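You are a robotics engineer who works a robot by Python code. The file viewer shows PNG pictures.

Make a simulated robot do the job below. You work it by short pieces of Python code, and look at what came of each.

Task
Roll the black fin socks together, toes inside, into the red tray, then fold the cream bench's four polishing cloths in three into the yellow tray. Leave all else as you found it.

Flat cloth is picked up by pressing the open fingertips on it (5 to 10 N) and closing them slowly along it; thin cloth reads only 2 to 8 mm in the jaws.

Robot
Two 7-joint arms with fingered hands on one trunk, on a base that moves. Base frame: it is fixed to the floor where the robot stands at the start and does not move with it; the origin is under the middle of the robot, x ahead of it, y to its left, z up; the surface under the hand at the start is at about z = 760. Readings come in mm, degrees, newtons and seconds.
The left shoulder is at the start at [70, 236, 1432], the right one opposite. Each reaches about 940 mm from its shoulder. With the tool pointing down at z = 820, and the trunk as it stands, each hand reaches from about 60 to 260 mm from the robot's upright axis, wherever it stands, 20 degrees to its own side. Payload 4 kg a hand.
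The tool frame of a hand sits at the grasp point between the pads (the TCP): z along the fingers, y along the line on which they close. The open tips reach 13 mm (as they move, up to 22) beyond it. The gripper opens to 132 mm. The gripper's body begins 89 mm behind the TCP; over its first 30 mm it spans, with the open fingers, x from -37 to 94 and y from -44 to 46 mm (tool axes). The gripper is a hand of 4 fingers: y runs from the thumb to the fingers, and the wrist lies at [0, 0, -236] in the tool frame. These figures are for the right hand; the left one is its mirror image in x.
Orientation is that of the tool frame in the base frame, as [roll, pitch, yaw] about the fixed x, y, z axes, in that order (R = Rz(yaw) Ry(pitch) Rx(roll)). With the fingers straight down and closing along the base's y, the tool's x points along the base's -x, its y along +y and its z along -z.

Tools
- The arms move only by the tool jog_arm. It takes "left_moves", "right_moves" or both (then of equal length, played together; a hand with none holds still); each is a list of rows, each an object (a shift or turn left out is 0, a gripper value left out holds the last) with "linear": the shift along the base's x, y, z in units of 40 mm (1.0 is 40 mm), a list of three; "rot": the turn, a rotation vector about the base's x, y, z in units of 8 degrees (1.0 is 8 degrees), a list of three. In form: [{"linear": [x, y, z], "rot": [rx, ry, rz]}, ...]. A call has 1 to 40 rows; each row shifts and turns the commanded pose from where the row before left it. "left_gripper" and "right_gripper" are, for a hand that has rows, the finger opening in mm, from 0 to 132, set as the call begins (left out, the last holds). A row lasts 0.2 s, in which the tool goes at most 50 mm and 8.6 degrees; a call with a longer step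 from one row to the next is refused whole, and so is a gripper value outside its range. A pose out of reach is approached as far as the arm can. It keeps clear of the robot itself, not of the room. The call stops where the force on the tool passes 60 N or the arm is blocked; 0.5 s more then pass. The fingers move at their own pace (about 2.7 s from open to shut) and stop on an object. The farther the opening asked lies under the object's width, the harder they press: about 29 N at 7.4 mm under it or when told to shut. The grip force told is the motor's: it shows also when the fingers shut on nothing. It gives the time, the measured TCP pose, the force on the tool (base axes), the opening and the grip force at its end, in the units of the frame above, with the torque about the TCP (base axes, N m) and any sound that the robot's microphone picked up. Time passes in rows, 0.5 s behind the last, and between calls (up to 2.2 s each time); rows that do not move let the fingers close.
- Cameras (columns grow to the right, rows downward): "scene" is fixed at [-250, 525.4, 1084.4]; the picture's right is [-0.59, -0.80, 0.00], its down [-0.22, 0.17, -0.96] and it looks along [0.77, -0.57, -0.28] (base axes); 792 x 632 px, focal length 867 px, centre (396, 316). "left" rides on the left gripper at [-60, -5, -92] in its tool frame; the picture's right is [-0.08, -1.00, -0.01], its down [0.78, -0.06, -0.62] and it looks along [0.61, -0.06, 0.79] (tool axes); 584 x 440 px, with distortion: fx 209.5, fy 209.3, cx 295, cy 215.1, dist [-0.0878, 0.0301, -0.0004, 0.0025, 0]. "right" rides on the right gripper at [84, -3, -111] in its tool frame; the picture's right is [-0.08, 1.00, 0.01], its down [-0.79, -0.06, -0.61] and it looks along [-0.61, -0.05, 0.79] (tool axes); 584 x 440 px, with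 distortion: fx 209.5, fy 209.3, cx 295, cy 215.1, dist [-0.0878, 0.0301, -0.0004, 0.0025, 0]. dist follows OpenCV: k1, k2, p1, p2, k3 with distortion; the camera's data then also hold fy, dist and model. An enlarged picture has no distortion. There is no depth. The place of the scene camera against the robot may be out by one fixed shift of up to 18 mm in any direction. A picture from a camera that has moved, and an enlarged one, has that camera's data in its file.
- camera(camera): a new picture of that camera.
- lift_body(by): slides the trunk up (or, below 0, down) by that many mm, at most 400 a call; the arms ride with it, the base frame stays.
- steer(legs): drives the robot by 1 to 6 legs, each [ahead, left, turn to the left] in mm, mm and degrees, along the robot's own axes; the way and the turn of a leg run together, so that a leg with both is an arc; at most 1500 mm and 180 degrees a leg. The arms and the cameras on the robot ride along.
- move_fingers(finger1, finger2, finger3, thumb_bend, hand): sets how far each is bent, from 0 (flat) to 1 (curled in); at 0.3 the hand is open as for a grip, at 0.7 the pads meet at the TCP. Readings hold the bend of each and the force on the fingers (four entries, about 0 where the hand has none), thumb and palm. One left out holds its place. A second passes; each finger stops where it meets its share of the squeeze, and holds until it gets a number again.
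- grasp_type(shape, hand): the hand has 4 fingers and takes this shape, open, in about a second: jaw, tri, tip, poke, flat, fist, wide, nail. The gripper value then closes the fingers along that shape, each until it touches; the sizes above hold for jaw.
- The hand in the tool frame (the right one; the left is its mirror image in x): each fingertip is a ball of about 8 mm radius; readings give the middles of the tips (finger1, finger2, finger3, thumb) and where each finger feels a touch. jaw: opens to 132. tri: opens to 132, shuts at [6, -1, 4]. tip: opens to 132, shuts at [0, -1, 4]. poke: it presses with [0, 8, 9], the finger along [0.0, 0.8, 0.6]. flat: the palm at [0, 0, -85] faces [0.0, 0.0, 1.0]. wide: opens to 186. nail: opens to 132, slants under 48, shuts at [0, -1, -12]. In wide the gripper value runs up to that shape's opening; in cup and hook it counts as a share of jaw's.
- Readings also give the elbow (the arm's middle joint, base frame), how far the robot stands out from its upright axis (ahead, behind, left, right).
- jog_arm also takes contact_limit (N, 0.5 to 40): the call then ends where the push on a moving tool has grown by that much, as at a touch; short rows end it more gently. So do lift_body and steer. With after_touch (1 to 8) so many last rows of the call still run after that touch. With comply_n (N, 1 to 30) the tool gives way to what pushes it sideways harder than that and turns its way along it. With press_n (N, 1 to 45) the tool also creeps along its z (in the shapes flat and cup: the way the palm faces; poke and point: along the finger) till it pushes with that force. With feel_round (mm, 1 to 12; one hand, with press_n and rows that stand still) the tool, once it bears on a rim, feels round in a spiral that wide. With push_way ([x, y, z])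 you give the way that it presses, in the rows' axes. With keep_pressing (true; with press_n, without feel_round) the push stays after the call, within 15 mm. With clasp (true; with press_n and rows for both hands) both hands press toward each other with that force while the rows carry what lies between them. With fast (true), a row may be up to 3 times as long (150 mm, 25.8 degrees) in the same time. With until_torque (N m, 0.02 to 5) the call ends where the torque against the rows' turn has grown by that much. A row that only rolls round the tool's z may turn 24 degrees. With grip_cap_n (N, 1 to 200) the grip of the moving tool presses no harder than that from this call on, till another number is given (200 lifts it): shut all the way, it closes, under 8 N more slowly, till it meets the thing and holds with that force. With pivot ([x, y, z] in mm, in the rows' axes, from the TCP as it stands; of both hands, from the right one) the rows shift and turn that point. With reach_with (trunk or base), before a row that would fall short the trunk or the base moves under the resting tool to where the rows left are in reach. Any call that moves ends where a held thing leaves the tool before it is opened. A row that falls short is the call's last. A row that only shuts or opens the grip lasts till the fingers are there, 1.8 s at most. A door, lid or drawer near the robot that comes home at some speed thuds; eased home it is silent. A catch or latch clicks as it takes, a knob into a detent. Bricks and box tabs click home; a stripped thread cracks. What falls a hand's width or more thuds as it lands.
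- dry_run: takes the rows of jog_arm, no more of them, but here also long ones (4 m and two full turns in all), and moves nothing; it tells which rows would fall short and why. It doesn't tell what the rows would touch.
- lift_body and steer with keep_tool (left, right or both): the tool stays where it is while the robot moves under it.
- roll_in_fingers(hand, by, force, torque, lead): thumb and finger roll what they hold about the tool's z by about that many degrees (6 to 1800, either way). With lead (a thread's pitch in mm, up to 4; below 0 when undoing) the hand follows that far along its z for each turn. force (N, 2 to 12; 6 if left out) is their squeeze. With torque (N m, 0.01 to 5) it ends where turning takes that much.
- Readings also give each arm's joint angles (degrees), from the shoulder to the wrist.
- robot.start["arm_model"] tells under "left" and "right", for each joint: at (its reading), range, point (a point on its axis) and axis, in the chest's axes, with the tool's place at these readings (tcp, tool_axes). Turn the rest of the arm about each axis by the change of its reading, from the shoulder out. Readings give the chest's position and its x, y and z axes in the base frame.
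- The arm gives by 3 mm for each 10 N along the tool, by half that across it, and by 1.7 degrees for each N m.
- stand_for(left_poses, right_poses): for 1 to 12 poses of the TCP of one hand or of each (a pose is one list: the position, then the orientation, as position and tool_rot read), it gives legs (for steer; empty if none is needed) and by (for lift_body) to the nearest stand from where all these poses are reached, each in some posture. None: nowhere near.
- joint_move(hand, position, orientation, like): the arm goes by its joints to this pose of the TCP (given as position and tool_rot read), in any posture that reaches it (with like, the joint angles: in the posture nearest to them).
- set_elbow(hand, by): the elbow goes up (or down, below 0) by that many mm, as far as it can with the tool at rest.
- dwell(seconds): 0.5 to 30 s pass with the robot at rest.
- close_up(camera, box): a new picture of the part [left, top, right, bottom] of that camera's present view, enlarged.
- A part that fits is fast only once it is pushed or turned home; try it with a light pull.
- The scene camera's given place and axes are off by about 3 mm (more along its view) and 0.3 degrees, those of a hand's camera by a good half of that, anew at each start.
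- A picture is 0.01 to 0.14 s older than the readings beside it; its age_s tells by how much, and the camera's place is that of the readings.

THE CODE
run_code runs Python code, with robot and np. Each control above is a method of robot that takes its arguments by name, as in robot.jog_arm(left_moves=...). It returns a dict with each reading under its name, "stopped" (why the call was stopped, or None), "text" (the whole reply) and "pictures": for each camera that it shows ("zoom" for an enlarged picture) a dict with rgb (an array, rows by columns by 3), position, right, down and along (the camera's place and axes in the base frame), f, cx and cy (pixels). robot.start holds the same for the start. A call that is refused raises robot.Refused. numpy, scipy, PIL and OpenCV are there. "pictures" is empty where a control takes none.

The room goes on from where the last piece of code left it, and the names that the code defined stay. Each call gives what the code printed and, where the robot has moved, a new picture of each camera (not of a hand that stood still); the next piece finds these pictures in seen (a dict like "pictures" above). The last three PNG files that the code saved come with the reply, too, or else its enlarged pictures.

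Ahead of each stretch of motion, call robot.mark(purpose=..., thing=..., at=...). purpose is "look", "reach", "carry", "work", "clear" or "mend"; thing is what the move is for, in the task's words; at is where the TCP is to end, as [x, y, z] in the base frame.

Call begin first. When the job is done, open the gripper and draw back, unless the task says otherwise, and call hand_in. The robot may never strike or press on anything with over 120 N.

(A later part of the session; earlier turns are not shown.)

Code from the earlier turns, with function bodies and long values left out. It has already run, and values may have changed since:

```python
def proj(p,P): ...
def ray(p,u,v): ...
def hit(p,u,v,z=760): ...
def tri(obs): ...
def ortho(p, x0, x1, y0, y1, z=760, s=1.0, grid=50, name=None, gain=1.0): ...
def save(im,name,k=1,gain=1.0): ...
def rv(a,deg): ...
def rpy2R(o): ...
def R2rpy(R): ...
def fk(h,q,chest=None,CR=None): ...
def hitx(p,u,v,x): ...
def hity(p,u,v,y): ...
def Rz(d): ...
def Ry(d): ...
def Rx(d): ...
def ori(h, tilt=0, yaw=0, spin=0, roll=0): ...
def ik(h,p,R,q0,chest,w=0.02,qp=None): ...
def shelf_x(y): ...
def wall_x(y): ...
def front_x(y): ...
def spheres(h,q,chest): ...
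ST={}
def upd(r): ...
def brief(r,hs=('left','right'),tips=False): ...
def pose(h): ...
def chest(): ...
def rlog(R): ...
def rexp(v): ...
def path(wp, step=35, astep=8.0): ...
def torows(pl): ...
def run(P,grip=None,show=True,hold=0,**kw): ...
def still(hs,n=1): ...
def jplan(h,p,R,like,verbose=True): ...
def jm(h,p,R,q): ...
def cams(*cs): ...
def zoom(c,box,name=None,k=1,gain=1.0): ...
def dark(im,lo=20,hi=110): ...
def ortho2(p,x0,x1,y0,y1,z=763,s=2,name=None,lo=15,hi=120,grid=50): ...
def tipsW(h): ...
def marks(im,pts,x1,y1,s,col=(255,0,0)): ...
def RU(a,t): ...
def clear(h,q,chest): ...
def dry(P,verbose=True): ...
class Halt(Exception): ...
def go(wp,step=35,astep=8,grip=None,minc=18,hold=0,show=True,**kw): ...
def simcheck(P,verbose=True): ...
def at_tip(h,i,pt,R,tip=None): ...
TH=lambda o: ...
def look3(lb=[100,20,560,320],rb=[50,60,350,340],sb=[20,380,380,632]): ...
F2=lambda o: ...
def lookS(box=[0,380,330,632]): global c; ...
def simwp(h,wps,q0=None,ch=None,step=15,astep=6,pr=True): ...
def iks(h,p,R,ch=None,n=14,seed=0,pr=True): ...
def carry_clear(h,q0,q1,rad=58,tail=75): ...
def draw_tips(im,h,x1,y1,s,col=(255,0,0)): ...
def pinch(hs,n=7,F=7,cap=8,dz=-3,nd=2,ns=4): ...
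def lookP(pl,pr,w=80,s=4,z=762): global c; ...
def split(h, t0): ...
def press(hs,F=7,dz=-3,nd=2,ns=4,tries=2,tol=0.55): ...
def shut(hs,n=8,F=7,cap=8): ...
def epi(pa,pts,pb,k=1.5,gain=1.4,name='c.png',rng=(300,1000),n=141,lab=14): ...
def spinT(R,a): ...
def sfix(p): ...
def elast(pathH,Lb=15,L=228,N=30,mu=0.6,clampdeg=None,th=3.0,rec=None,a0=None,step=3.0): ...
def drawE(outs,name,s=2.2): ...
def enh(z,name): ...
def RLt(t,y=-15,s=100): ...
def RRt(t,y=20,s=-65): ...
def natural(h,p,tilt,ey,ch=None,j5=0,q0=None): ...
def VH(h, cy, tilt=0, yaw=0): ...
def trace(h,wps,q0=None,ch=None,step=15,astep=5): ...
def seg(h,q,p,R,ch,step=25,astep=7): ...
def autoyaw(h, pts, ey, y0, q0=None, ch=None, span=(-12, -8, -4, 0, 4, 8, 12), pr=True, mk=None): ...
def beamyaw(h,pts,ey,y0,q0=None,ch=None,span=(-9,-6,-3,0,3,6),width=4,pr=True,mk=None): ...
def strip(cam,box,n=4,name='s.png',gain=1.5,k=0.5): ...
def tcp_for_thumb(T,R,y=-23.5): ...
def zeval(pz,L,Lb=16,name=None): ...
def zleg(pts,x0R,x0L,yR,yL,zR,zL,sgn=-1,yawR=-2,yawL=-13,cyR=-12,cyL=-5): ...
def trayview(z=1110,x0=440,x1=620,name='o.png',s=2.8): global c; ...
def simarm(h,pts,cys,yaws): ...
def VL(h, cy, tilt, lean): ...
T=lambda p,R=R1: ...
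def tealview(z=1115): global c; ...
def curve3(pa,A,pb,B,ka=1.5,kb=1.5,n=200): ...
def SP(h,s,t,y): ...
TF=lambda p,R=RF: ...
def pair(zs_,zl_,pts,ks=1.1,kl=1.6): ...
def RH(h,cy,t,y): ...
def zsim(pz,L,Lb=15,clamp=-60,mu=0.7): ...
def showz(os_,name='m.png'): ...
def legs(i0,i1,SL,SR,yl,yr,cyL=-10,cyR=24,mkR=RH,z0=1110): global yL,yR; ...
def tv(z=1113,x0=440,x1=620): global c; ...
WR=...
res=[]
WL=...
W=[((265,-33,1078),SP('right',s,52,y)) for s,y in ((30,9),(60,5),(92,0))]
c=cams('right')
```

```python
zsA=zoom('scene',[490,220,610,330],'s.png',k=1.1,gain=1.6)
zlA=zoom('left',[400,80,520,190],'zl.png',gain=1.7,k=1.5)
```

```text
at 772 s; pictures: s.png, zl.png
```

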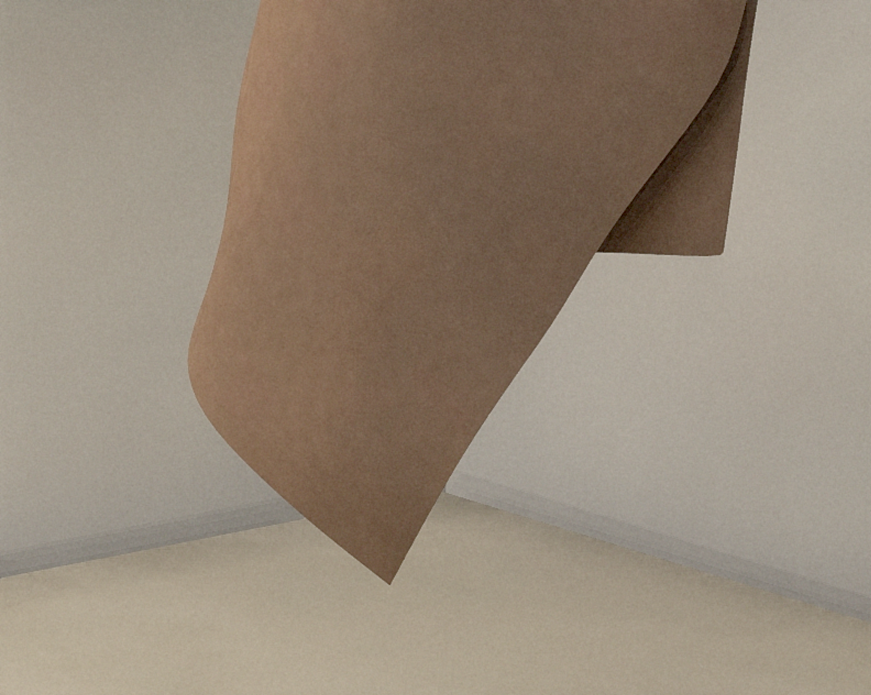

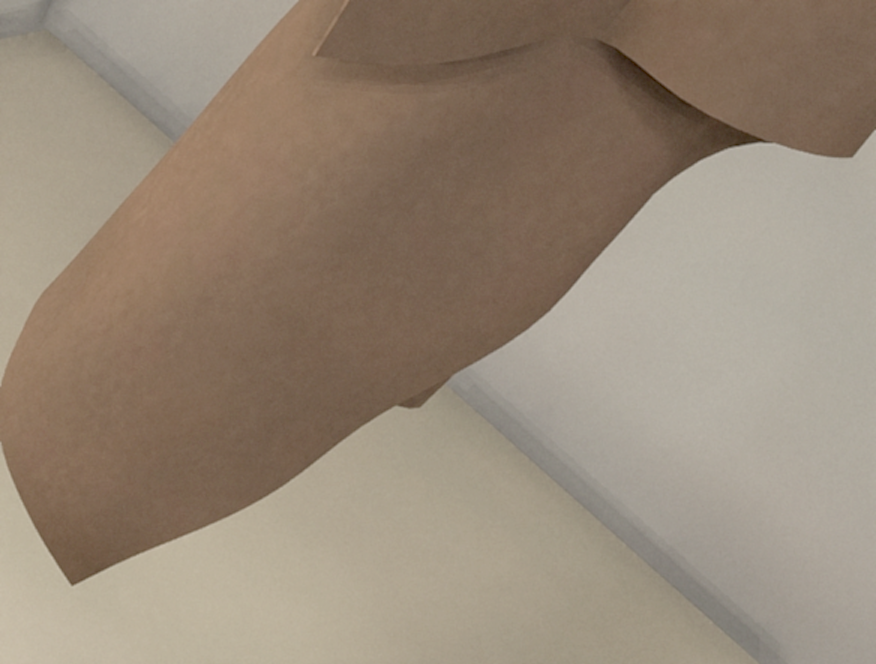

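```python
o=pair(zsA,zlA,dict(tip=((390,584),(73,584))),1.1,1.5)
print('free edge'); E1=curve3(sfix(zsA),[(415,540),(445,490),(490,415),(540,345),(600,250)],zlA,[(73,584),(130,558),(200,528),(270,492),(340,440),(400,402),(470,363),(540,318),(600,255),(660,190)],ka=1.1,kb=1.5)
print('lower edge'); E2=curve3(sfix(zsA),[(350,553),(300,515),(250,470),(205,415)],zlA,[(73,584),(45,540),(20,490),(3,440),(0,390),(15,345),(40,298)],ka=1.1,kb=1.5)
```

```text
tip [261.  -9. 876.] [0.4 0.4]
free edge
[258. -10. 883.] 0.2
[256. -12. 890.] 0.1
[251. -16. 901.] 0.1
[248. -22. 910.] 0.1
[248. -32. 922.] 0.1
lower edge
[269.  -9. 878.] 0.0
[328. -59. 863.] 0.0
[307. -26. 880.] 0.0
[288.   1. 896.] 0.7
at 772 s; pictures: none, as the robot has not moved
```

```python
for z in (1000,985,970): print(z,hit(zlA,852/1.5,156/1.5,z).round(),hit(zlA,314/1.5,55/1.5,z).round())
RG=SP('left',0,78,-12); ctc=np.array([267,-8,893.]); pG=ctc-RG@np.array([0,0,3.])
W=[((218,40,910),SP('left',0,74,-20)),(pG-40*RG[:,2]+[0,0,-4],RG),(pG,RG)]
for t in trace('left',W): print(t)
P=path({'left':W},25,6); print(simcheck(P),dry(P))
```

```text
1000 [ 221.   11. 1000.] [ 255.   54. 1000.]
985 [229. -32. 985.] [270.  21. 985.]
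970 [236. -76. 970.] [286. -12. 970.]
(array([-22.,  -9., -29.,  85.,   9.,   7.,  75.]), np.float64(0.0), 286, 344, 286)
(array([ -7.,  -9., -54.,  64.,  44.,  12.,  98.]), np.float64(0.1), 276, 283, 276)
(array([  6.,  -9., -68.,  52.,  54.,   2., 114.]), np.float64(0.1), 272, 275, 272)
left rows 10 end q [  6.  -9. -68.  52.  54.   2. 114.] maxerr 0.1 min clear (107, 'fore-scenecam', 1)
left hand would fall short: row 10 (row 10: the arm would meet the robot's body; short by 20.0 mm and 0.0 degrees; the last pose is in reach with the trunk moved by -50.0 mm; with reach_with the robot looks for a place from which the rows are in reach)
107 False
at 773 s; pictures: scene
```

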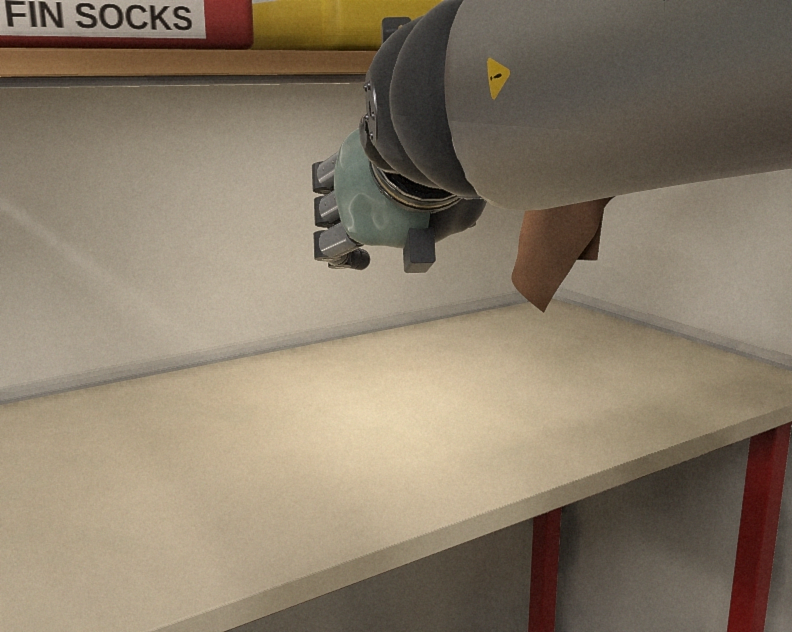

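```python
for yw,t in ((-18,76),(-22,76),(-26,76)):
    RG=SP('left',0,t,yw); pG=ctc-RG@np.array([0,0,3.])
    W=[((232,70,920),SP('left',0,72,-36)),(pG-40*RG[:,2]+[0,0,-4],RG),(pG,RG)]
    T_=trace('left',W); P=path({'left':W},25,6); print(yw,[(t_[0],t_[4]) for t_ in T_],dry(P))
```

```text
-18 [(array([-19.,  -3., -16.,  92., -18.,  -6.,  77.]), 326), (array([-14.,  -9., -40.,  74.,  23.,  12.,  84.]), 281), (array([ -5.,  -9., -46.,  65.,  29.,  10.,  92.]), 279)] True
-22 [(array([-19.,  -3., -16.,  92., -18.,  -6.,  77.]), 326), (array([-16.,  -9., -34.,  76.,  13.,  11.,  79.]), 283), (array([ -7.,  -9., -39.,  68.,  18.,  10.,  86.]), 281)] True
-26 [(array([-19.,  -3., -16.,  92., -18.,  -6.,  77.]), 326), (array([-17.,  -9., -29.,  78.,   4.,   9.,  75.]), 286), (array([ -9.,  -9., -33.,  70.,   9.,   9.,  81.]), 284)] True
at 773 s; pictures: scene
```

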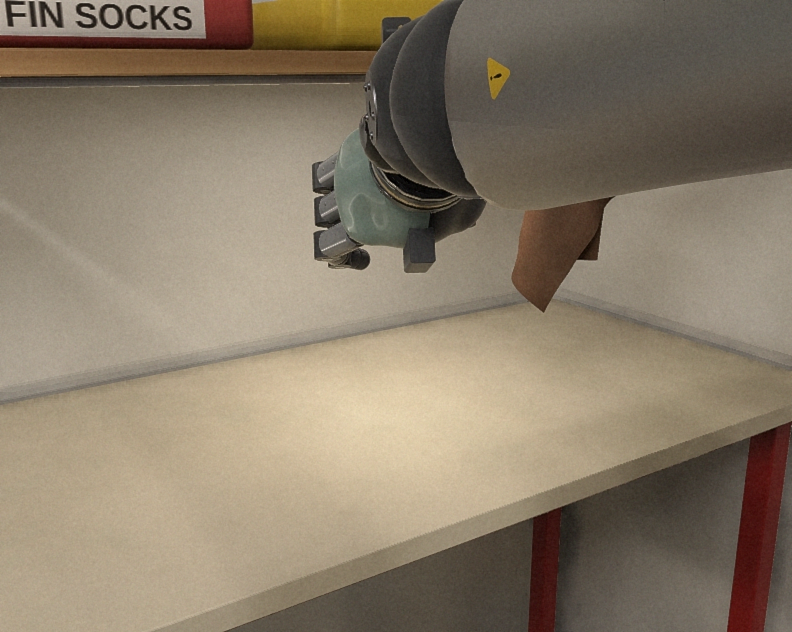

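```python
RG=SP('left',0,76,-19); pG=ctc-RG@np.array([0,0,3.])
robot.mark(purpose='reach',thing='brown polishing cloth',at=[float(v) for v in pG.round()])
r=upd(robot.move_fingers(hand='left',finger1=0.45,finger3=0.5,finger2=0.59,thumb_bend=0.61))
W=[((228,70,920),SP('left',0,72,-36)),(pG-42*RG[:,2]+[0,0,-6],RG)]
r=go({'left':W},step=[25,18],astep=6,hold=2); print(tipsW('left').round())
zl2=zoom('left',[200,110,380,270],'zl.png',gain=1.7,k=1.6)
zs2=zoom('scene',[490,220,610,330],'s.png',k=1.1,gain=1.6)
```

```text
left rows 9 end q [-15.  -9. -38.  74.  20.  12.  82.] maxerr 0.0 min clear (92, 'fore-scenecam', 1)
left p [224.9, 6.4, 898.1] o [179.4, 75.8, 160.5] F [-0.2, 0.6, 0.0] open 61.8 g 0.0 q [-12.7, -6.6, -43.0, 74.2, 25.5, 10.2, 86.2] ff [0.0, 0.1, 0.0, 0.0, 0.0, 0.1]
t 777.5 chest [-243.3, 119.2, 1453.1] base [-243.7, 117.3, 0.1]
[[252.  50. 919.]
 [239.  29. 897.]
 [237.  45. 875.]
 [222. -18. 897.]]
at 778 s; pictures: scene, left, zl.png, s.png
```

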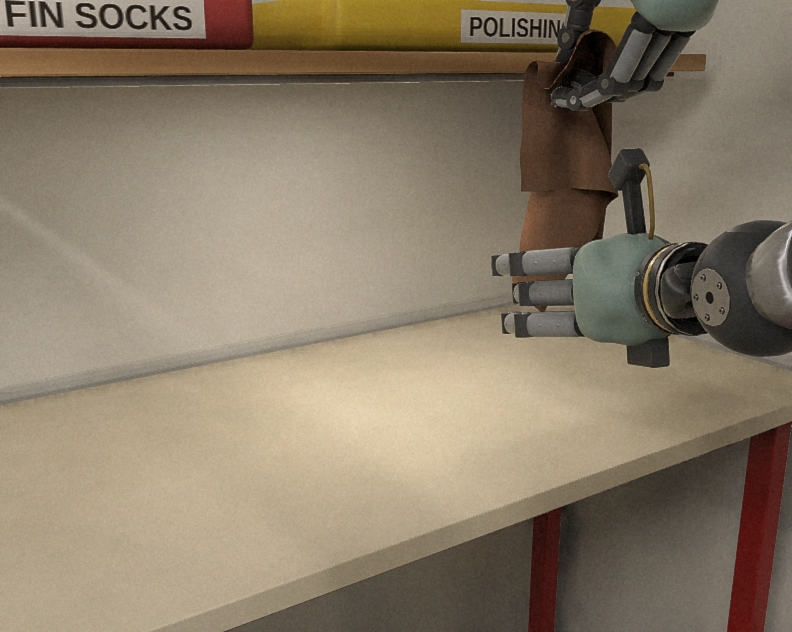

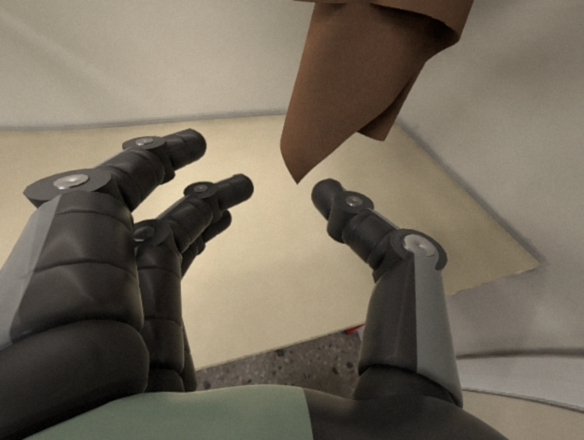

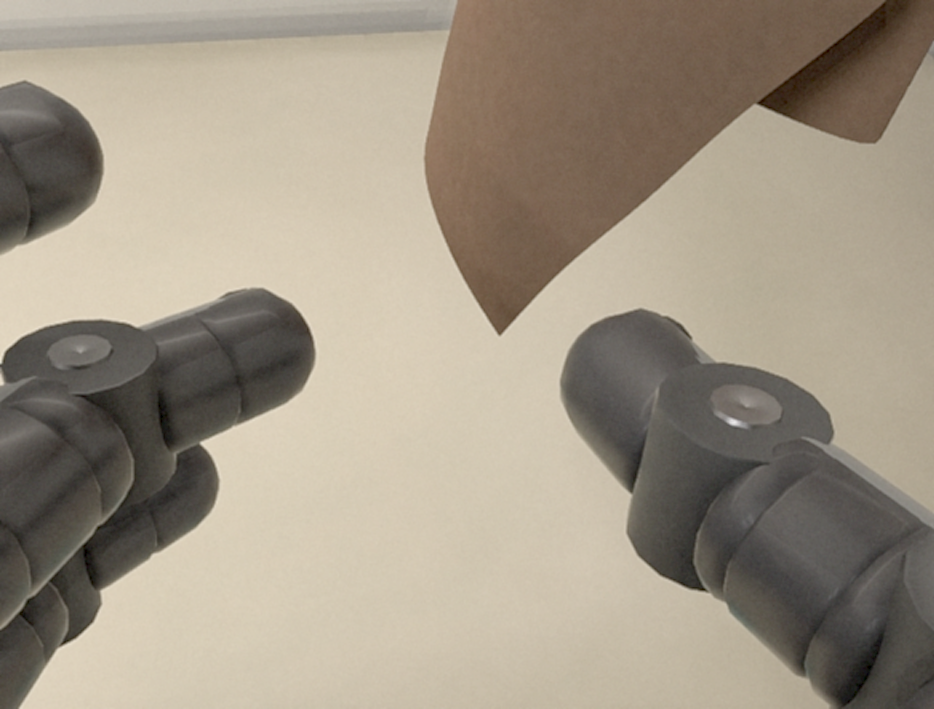

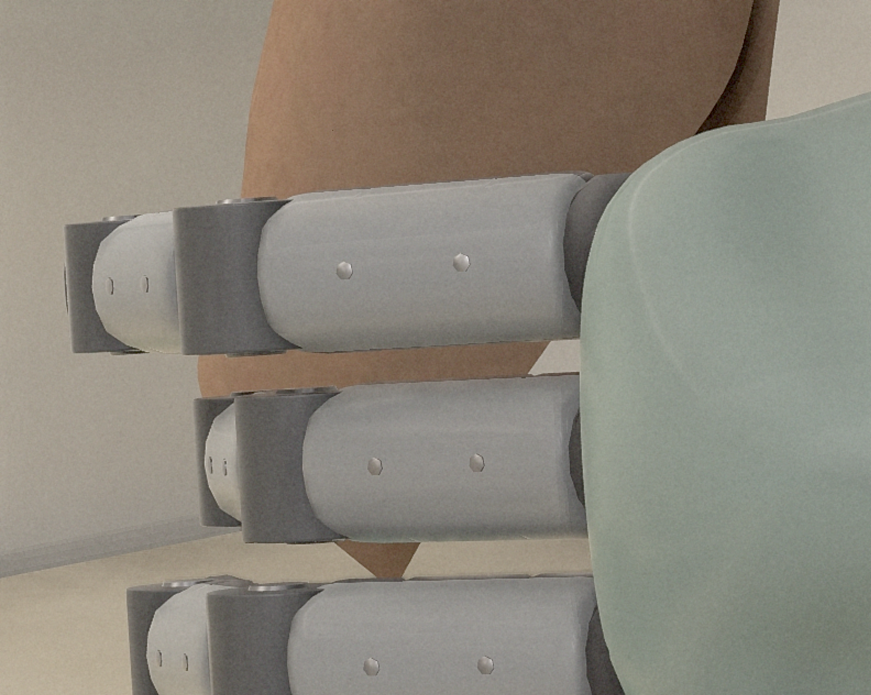

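```python
X,e=tri([(zlA,73/1.5,584/1.5),(zl2,500/1.6,334/1.6)]); print(X.round(1),e)
X2,e=tri([(sfix(zs2),391/1.1,592/1.1),(zl2,500/1.6,334/1.6)]); print(X2.round(1),e)
tip=(X+X2)/2; ctc=tip+[6,0,17]; pG=ctc-RG@np.array([0,0,3.]); print(pG.round())
r=go({'left':[(pG-18*RG[:,2]-4*RG[:,1]+[0,0,-4],RG),(pG,RG)]},step=[11,7],hold=2); print(tipsW('left').round())
zl2=zoom('left',[200,110,380,270],'zl.png',gain=1.7,k=1.6)
zs2=zoom('scene',[490,220,610,330],'s.png',k=1.1,gain=1.6)
```

```text
[264.3 -19.2 867. ] [0.0066682812270824525, 0.006668281227060035]
[264.7 -16.6 870.7] [3.340375806103201, 3.3403758061029856]
[268. -17. 887.]
left rows 7 end q [ -2.  -9. -49.  61.  32.  10.  96.] maxerr 0.0 min clear (107, 'palm-bench', 7)
left p [267.5, -17.2, 886.8] o [179.8, 76.3, 161.0] F [-0.5, 0.4, -0.4] open 61.8 g 0.0 q [2.0, -6.6, -57.9, 59.5, 38.9, 6.1, 103.6] ff [0.0, 0.0, 0.0, 0.0, 0.0, 0.0]
t 783.3 chest [-242.8, 118.6, 1452.8] base [-243.7, 117.3, 0.1]
[[294.  26. 908.]
 [282.   5. 885.]
 [279.  21. 863.]
 [264. -41. 886.]]
at 784 s; pictures: scene, left, zl.png, s.png
```

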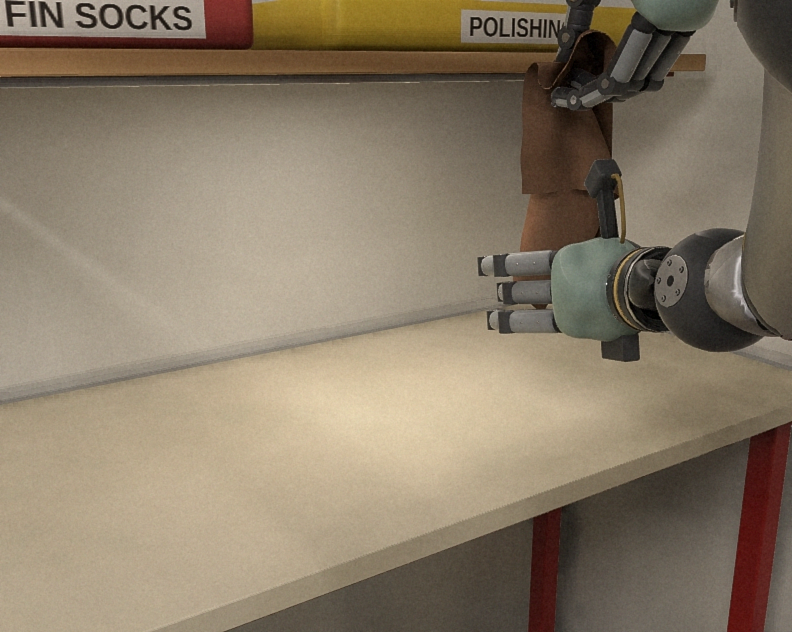

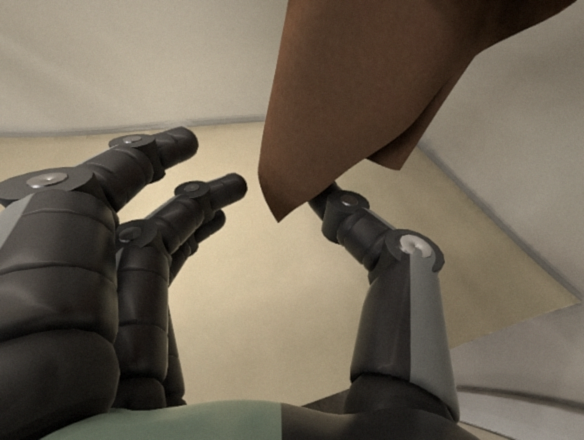

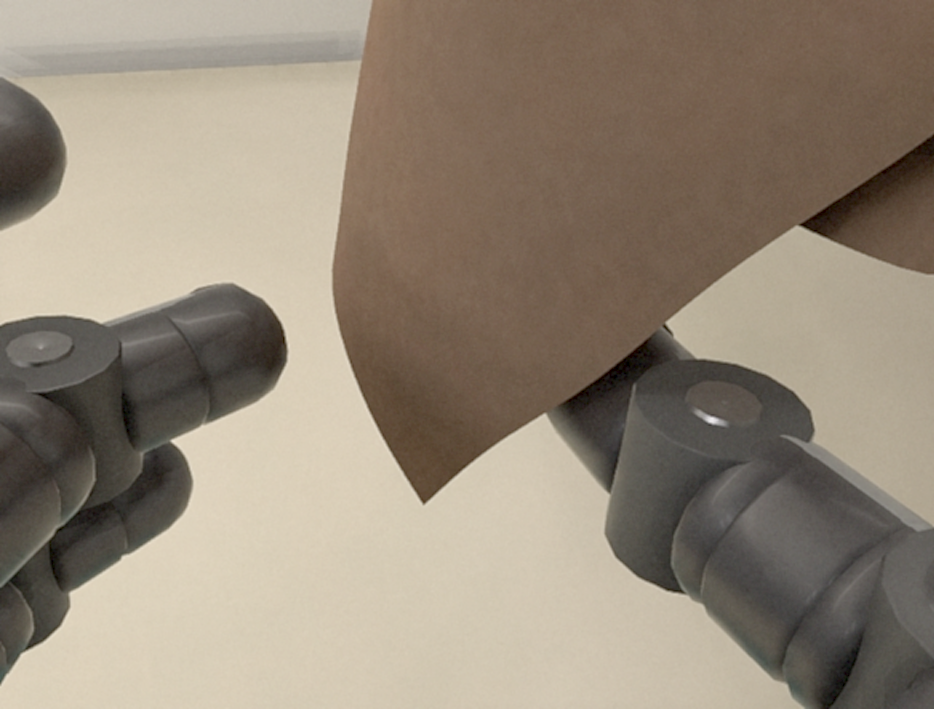

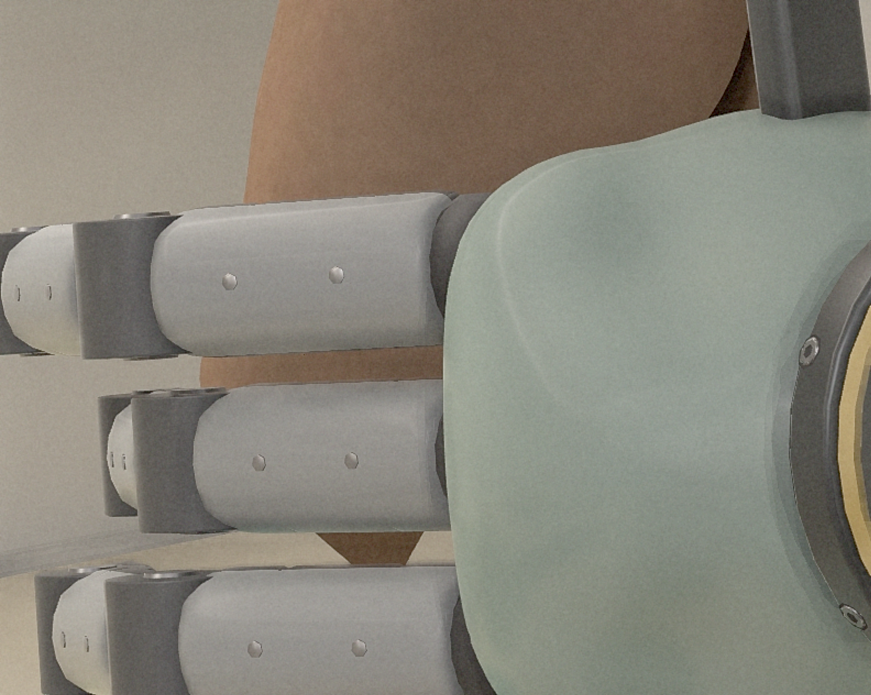

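```python
p,R=pose('left')
for obs in ([(zlA,73/1.5,584/1.5)],[(sfix(zs2),388/1.1,597/1.1)]):
    X,e=tri(obs+[(zl2,424/1.6,504/1.6)]); print(X.round(1),np.round(e,1),(R.T@(X-p)).round(1))
print(proj(zl2,tip)*1.6, proj(sfix(zs2),tipsW('left'))*1.1, proj(sfix(zs2),p+R@[0,0,3])*1.1)
```

```text
[264.4 -19.2 867. ] [0. 0.] [19.8 -2.9  2.4]
[265.5 -17.  870.1] [3.2 3.2] [16.7 -0.5  2.1]
[415.4 497.7] [[ 47.2 347.5]
 [214.7 502. ]
 [138.7 675.9]
 [540.8 471.3]] [394.9 488.6]
at 784 s; pictures: none, as the robot has not moved
```

```python
r=upd(robot.move_fingers(hand='left',finger2=0.77,thumb_bend=0.715)); r=upd(robot.dwell(seconds=1.0)); brief(r,['left'],tips=True)
zl2=zoom('left',[200,110,380,270],'zl.png',gain=1.7,k=1.6)
zs2=zoom('scene',[490,220,610,330],'s.png',k=1.1,gain=1.6)
```

```text
left p [267.6, -17.2, 886.5] o [179.8, 76.3, 161.0] F [0.0, 0.4, 0.2] open 48.4 g 0.0 q [2.0, -6.6, -57.9, 59.4, 38.9, 6.1, 103.6] ff [0.1, 0.0, 0.0, 0.0, 0.0, 0.0]
   tips [[-23.3, 49.8, 6.1], [-0.4, 8.1, 0.1], [22.9, 40.0, 4.6], [0.4, -10.3, 4.1]] [0.45, 0.71, 0.5, 0.7] fingers
t 786.2 chest [-242.6, 118.6, 1452.8] base [-243.7, 117.3, 0.1]
at 787 s; pictures: scene, left, zl.png, s.png
```

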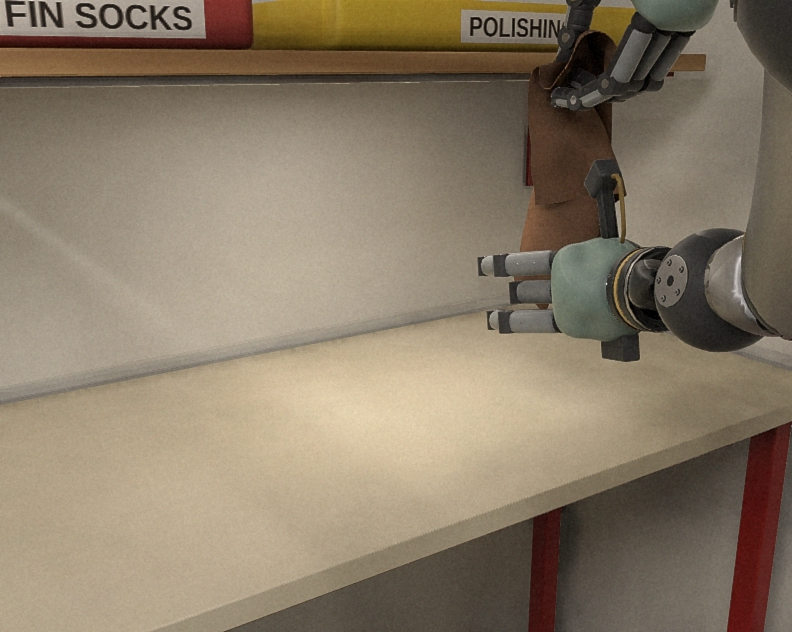

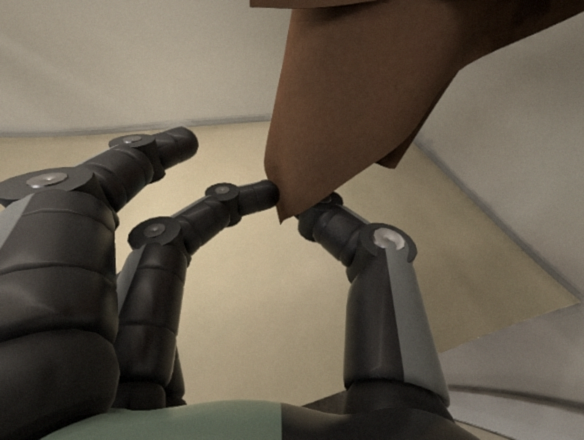

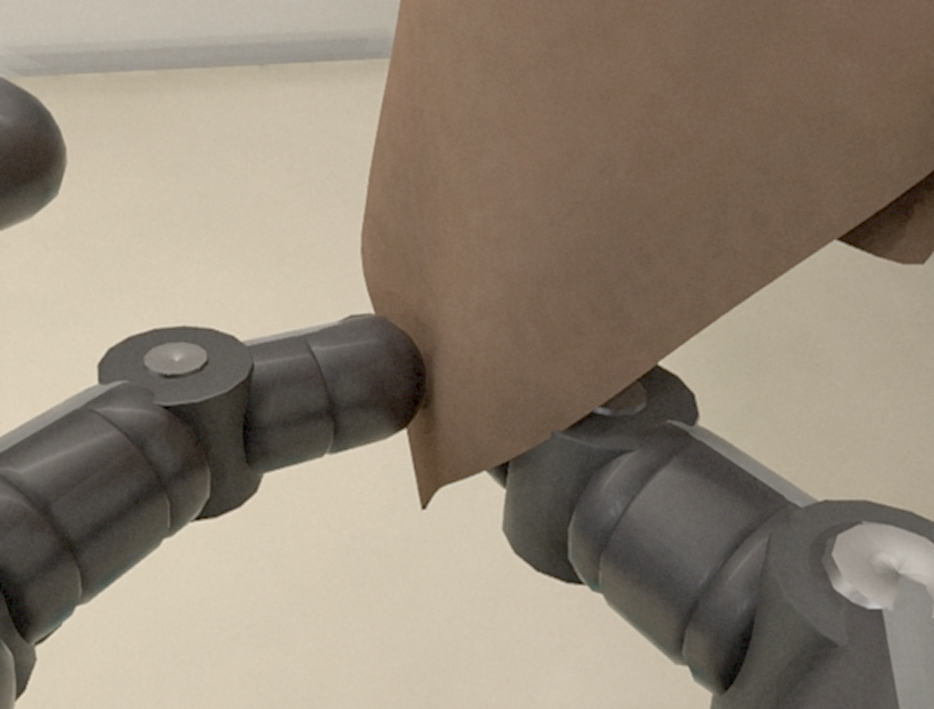

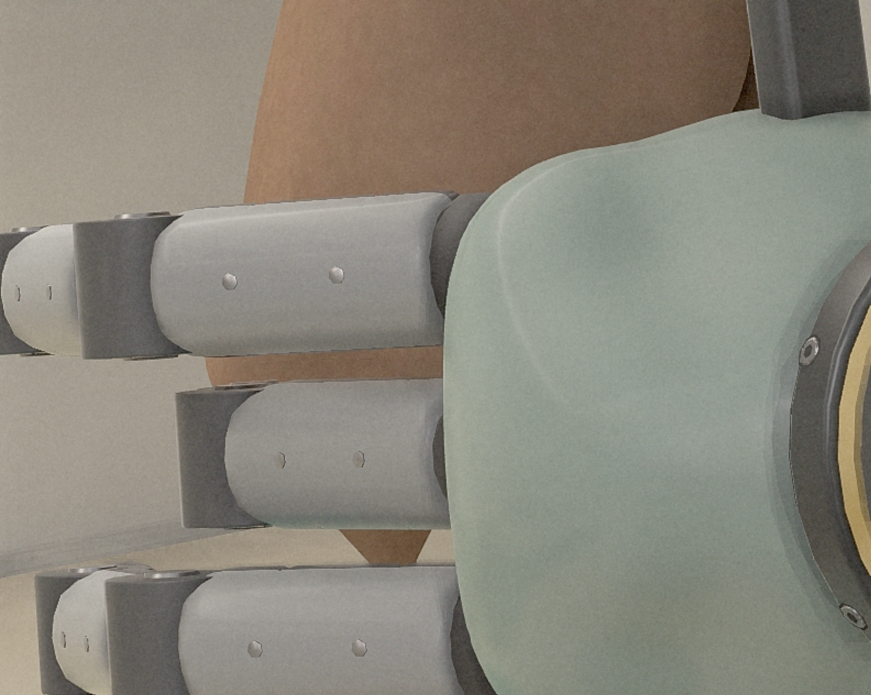

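```python
ptsL=[((266,40,895),-5,72),((268,90,935),-35,68),((272,115,1000),-62,64)]
def SPL(h,s,t,y): return spinT(ori(h,t,y),-s)   # left: toward VH
print(np.degrees(np.linalg.norm(rlog(SPL('left',-90,60,-20)@VH('left',-20,60,-20).T))))
WL=beamyaw('left',ptsL,370,-19,span=(-9,-6,-3,0,3),mk=SPL); yL=beamyaw.y
WR=beamyaw('right',[((265,-50,1050),70,54),((262,-65,1015),45,56),((260,-68,985),20,58)],-150,0,span=(0,3,6,9),mk=SP); yR=beamyaw.y
print([round(np.linalg.norm(a[0]-b[0])) for a,b in zip(WL,WR)], np.linalg.norm(pose('left')[0]-pose('right')[0]))
P=path({'left':WL,'right':WR},20,7); print(simcheck(P),dry(P))
```

```text
0.0
left [266.  40. 895.] 72 -19 [  0.   5. -58.  75.  36.  -5.  99.] 0.0 323 355 355 (105, 'fore-scenecam')
left [268.  90. 935.] 68 -16 [  3.  15. -64.  91.  42. -20.  70.] 0.0 372 416 416 (65, 'fore-scenecam')
left [ 272.  115. 1000.] 64 -13 [  8.  20. -68. 105.  50. -37.  39.] 0.0 429 446 446 (68, 'fore-scenecam')
right [ 265.  -50. 1050.] 54 6 [-21.   6. -13. 128.  11. -52. 157.] 0.0 -145 -86 -145 (125, 'fore-rwall')
right [ 262.  -65. 1015.] 56 6 [-22.  15. -16. 123.  10. -43. 142.] 0.0 -200 -165 -200 (70, 'fore-rwall')
right [260. -68. 985.] 58 6 [-21.  21. -21. 118.  15. -35. 122.] 0.0 -232 -211 -232 (38, 'fore-rwall')
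[179, 175, 184] 191.59115324043535
left rows 13 end q [  8.  20. -68. 105.  50. -37.  39.] maxerr 0.0 min clear (63, 'fore-scenecam', 10)
right rows 13 end q [-21.  21. -21. 118.  15. -35. 122.] maxerr 0.0 min clear (37, 'fore-rwall', 13)
37 True
at 790 s; pictures: scene
```

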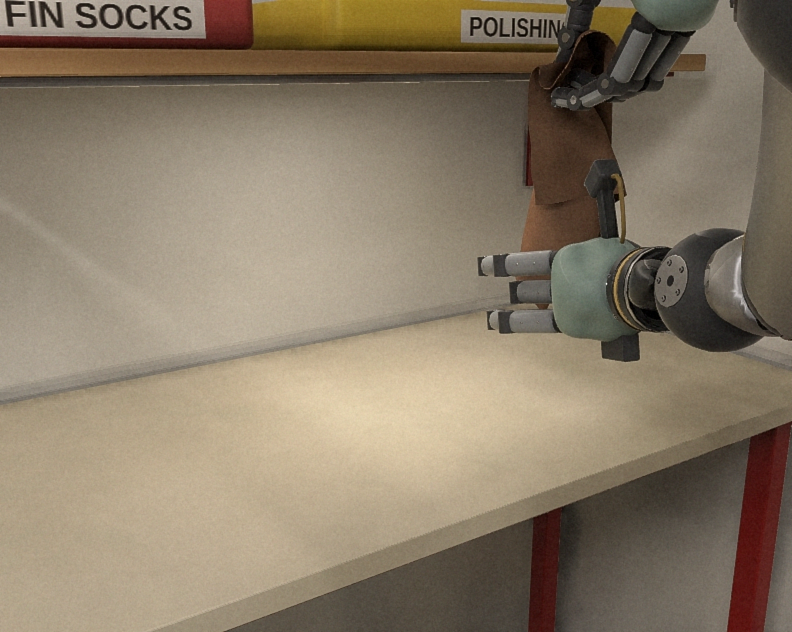

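```python
robot.mark(purpose='carry',thing='brown polishing cloth',at=[272,115,1000])
r=go({'left':WL,'right':WR},step=20,astep=7)
for h in ('left','right'): print(h,fk(h,ST[h+'_joint angles'],chest())[2][3].round())
c=cams('left','right','scene'); save(np.hstack([c['left']['rgb'],c['right']['rgb']]),'h.png',k=1.5,gain=1.7)
```

```text
left rows 13 end q [  8.  20. -68. 105.  50. -37.  39.] maxerr 0.0 min clear (63, 'fore-scenecam', 10)
right rows 13 end q [-21.  21. -21. 118.  15. -35. 122.] maxerr 0.0 min clear (37, 'fore-rwall', 13)
left p [272.7, 114.4, 999.6] o [119.2, 24.9, 90.0] F [0.2, 0.0, -0.4] open 48.8 g 0.1 q [7.6, 20.1, -67.7, 105.6, 49.4, -37.5, 38.8] ff [0.1, 0.0, 0.0, 0.1, 0.0, 0.0]
right p [259.4, -68.0, 985.5] o [-151.3, -52.5, -28.6] F [0.1, 0.5, 0.1] open 18.1 g 0.0 q [-22.4, 18.9, -18.8, 118.5, 13.1, -35.5, 120.5] ff [0.1, 0.0, 0.1, 0.0, 0.1, 0.1]
t 792.7 chest [-242.5, 118.9, 1453.2] base [-243.7, 117.3, 0.1]
left [-117.  446. 1122.]
right [-273. -220. 1135.]
at 793 s; pictures: scene, right, left, h.png
```

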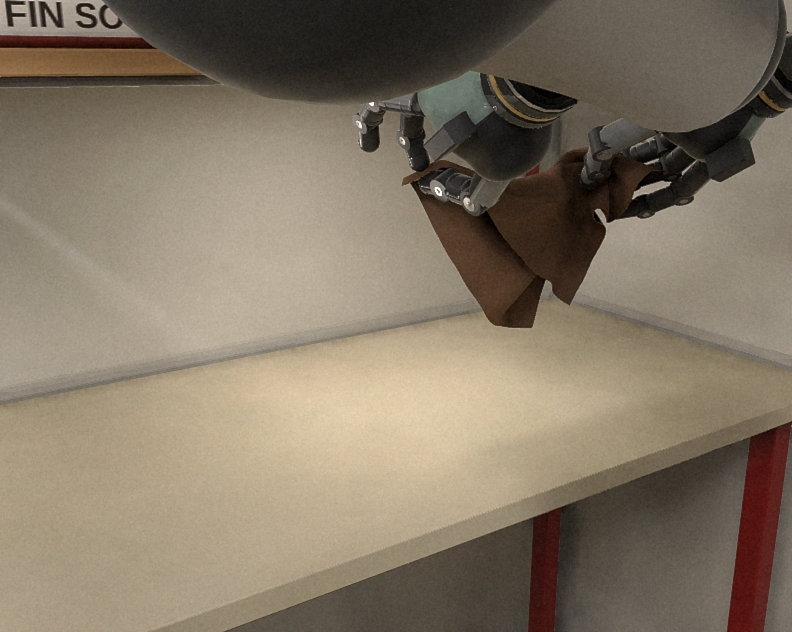

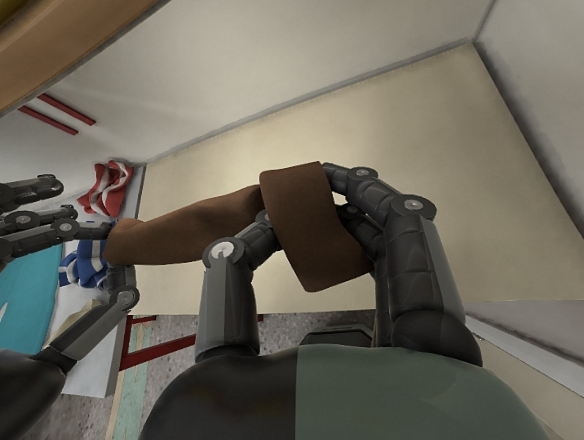

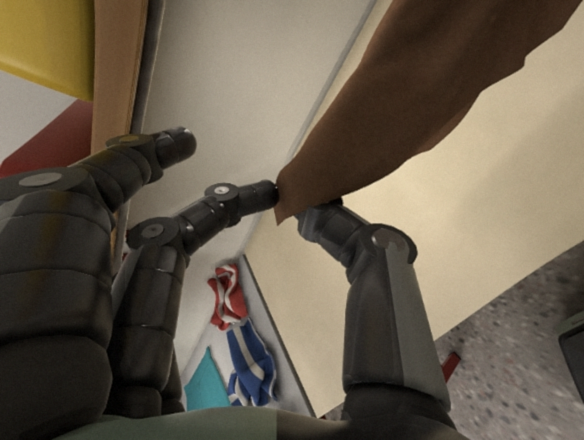

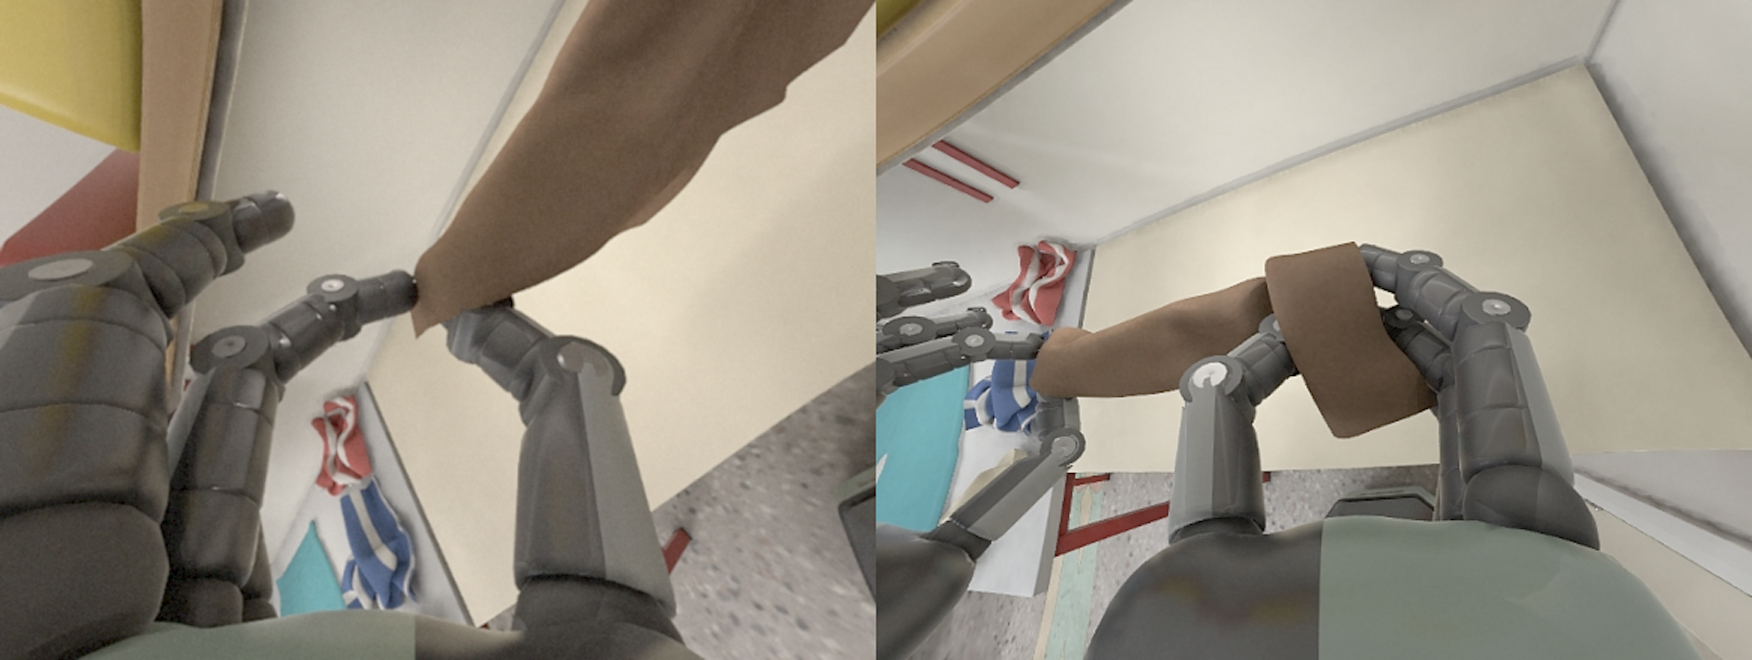

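```python
robot.mark(purpose='clear',thing='brown polishing cloth',at=[222,-90,955])
r=upd(robot.move_fingers(hand='right',finger1=0.45,finger3=0.5,finger2=0.58,thumb_bend=0.60))
p,R=pose('right')
WL=beamyaw('left',[((272,118,1035),-68,63),((272,112,1105),-72,60)],380,yL,span=(-6,-3,0,3,6),mk=SPL); yL=beamyaw.y
WR=beamyaw('right',[((225,-72,985),12,60),((215,-85,955),0,66)],-180,yR,span=(0,3,6,9),mk=SP); yR=beamyaw.y
robot.mark(purpose='carry',thing='brown polishing cloth',at=[272,112,1105])
r=go({'left':WL,'right':WR},step=[14,16],astep=6,hold=8); print(ST['left_fingertips'])
c=cams('left','right','scene'); save(np.hstack([c['left']['rgb'],c['right']['rgb']]),'h.png',k=1.5,gain=1.7)
```

```text
left [ 272.  118. 1035.] 63 -7 [  8.  15. -68. 109.  63. -42.  21.] 0.0 415 432 415 (88, 'fore-scenecam')
left [ 272.  112. 1105.] 60 -7 [ 11.   8. -66. 117.  77. -52.  -5.] 0.0 375 407 375 (128, 'fore-scenecam')
right [225. -72. 985.] 60 6 [-28.  22. -20. 121.  17. -30. 112.] 0.0 -235 -227 -235 (35, 'fore-rwall')
right [215. -85. 955.] 66 6 [-30.  24. -23. 113.  20. -15. 103.] 0.0 -248 -242 -248 (22, 'fore-rwall')
left rows 8 end q [ 11.   8. -67. 117.  78. -52.  -5.] maxerr 0.0 min clear (74, 'fore-scenecam', 1)
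right rows 8 end q [-30.  24. -23. 113.  20. -15. 103.] maxerr 0.0 min clear (22, 'fore-rwall', 8)
left p [272.3, 113.3, 1105.5] o [121.4, 15.4, 92.6] F [0.2, 0.2, -0.4] open 49.0 g 0.1 q [5.0, 4.3, -60.0, 118.1, 72.4, -48.4, -9.2] ff [0.1, 0.0, 0.0, 0.0, 0.1, 0.0]
right p [215.8, -84.4, 954.8] o [-179.4, -65.7, 5.6] F [0.1, 0.4, 0.3] open 63.4 g 0.0 q [-29.8, 24.0, -22.2, 113.6, 19.7, -15.0, 103.4] ff [0.1, 0.0, 0.0, 0.0, 0.1, 0.0]
t 798.6 chest [-243.0, 118.1, 1453.5] base [-243.7, 117.3, 0.1]
[[-23.3, 49.8, 6.1], [-0.2, 6.5, 0.1], [22.9, 40.0, 4.6], [0.4, -10.3, 4.1]]
at 799 s; pictures: scene, right, left, h.png
```

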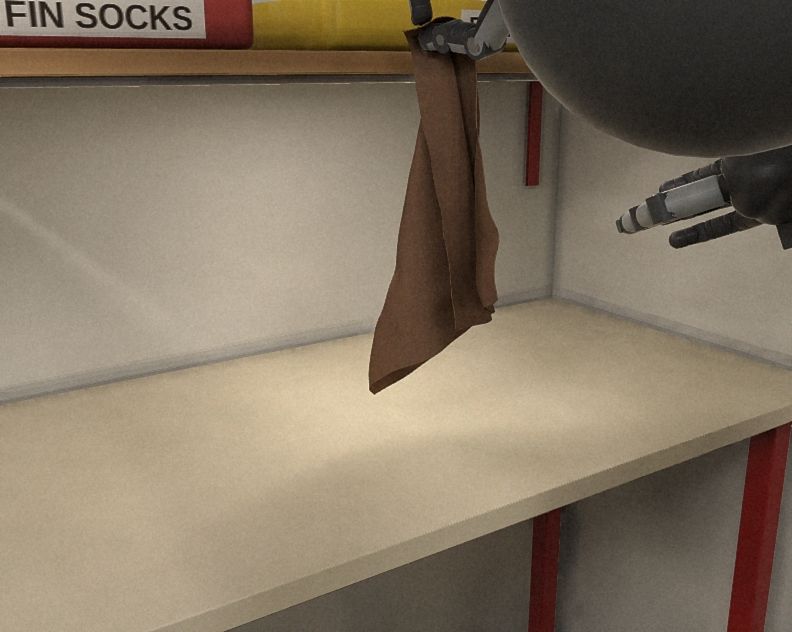

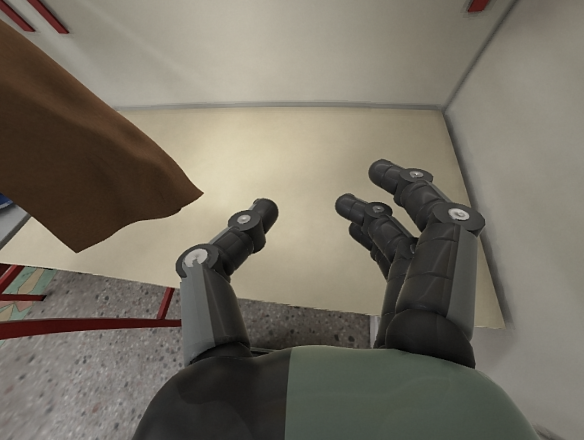

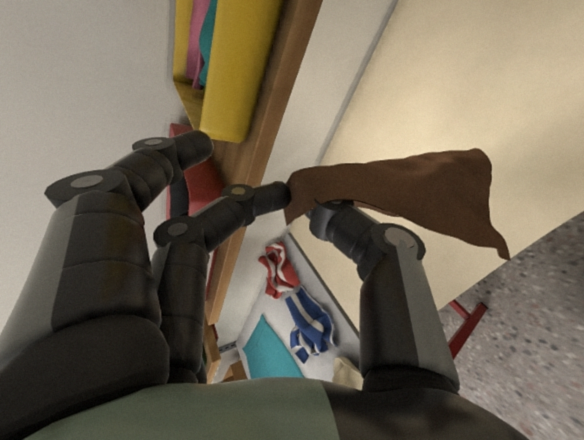

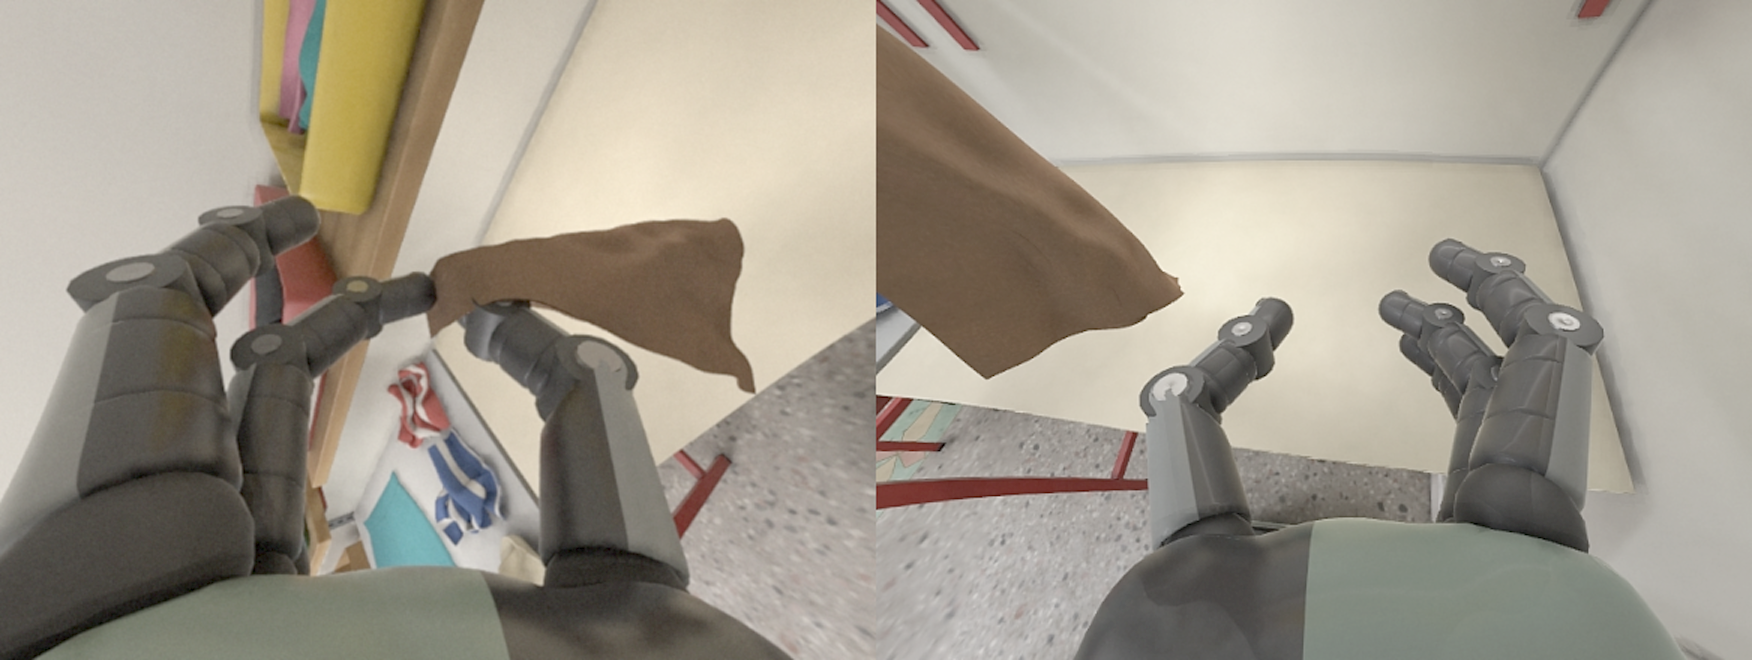

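```python
c=cams('scene')
zsA=zoom('scene',[350,180,540,410],'s.png',k=1.3,gain=1.7)
zlA=zoom('left',[370,110,540,280],'zl.png',gain=1.8,k=1.5)
zrA=zoom('right',[0,80,230,280],'zr.png',gain=1.8,k=1.5)
print(zlA['position'],zrA['position'])
```

```text
[ 192.1   60.5 1174.2] [ 149.5  -93.3 1078. ]
at 799 s; pictures: s.png, zl.png, zr.png
```

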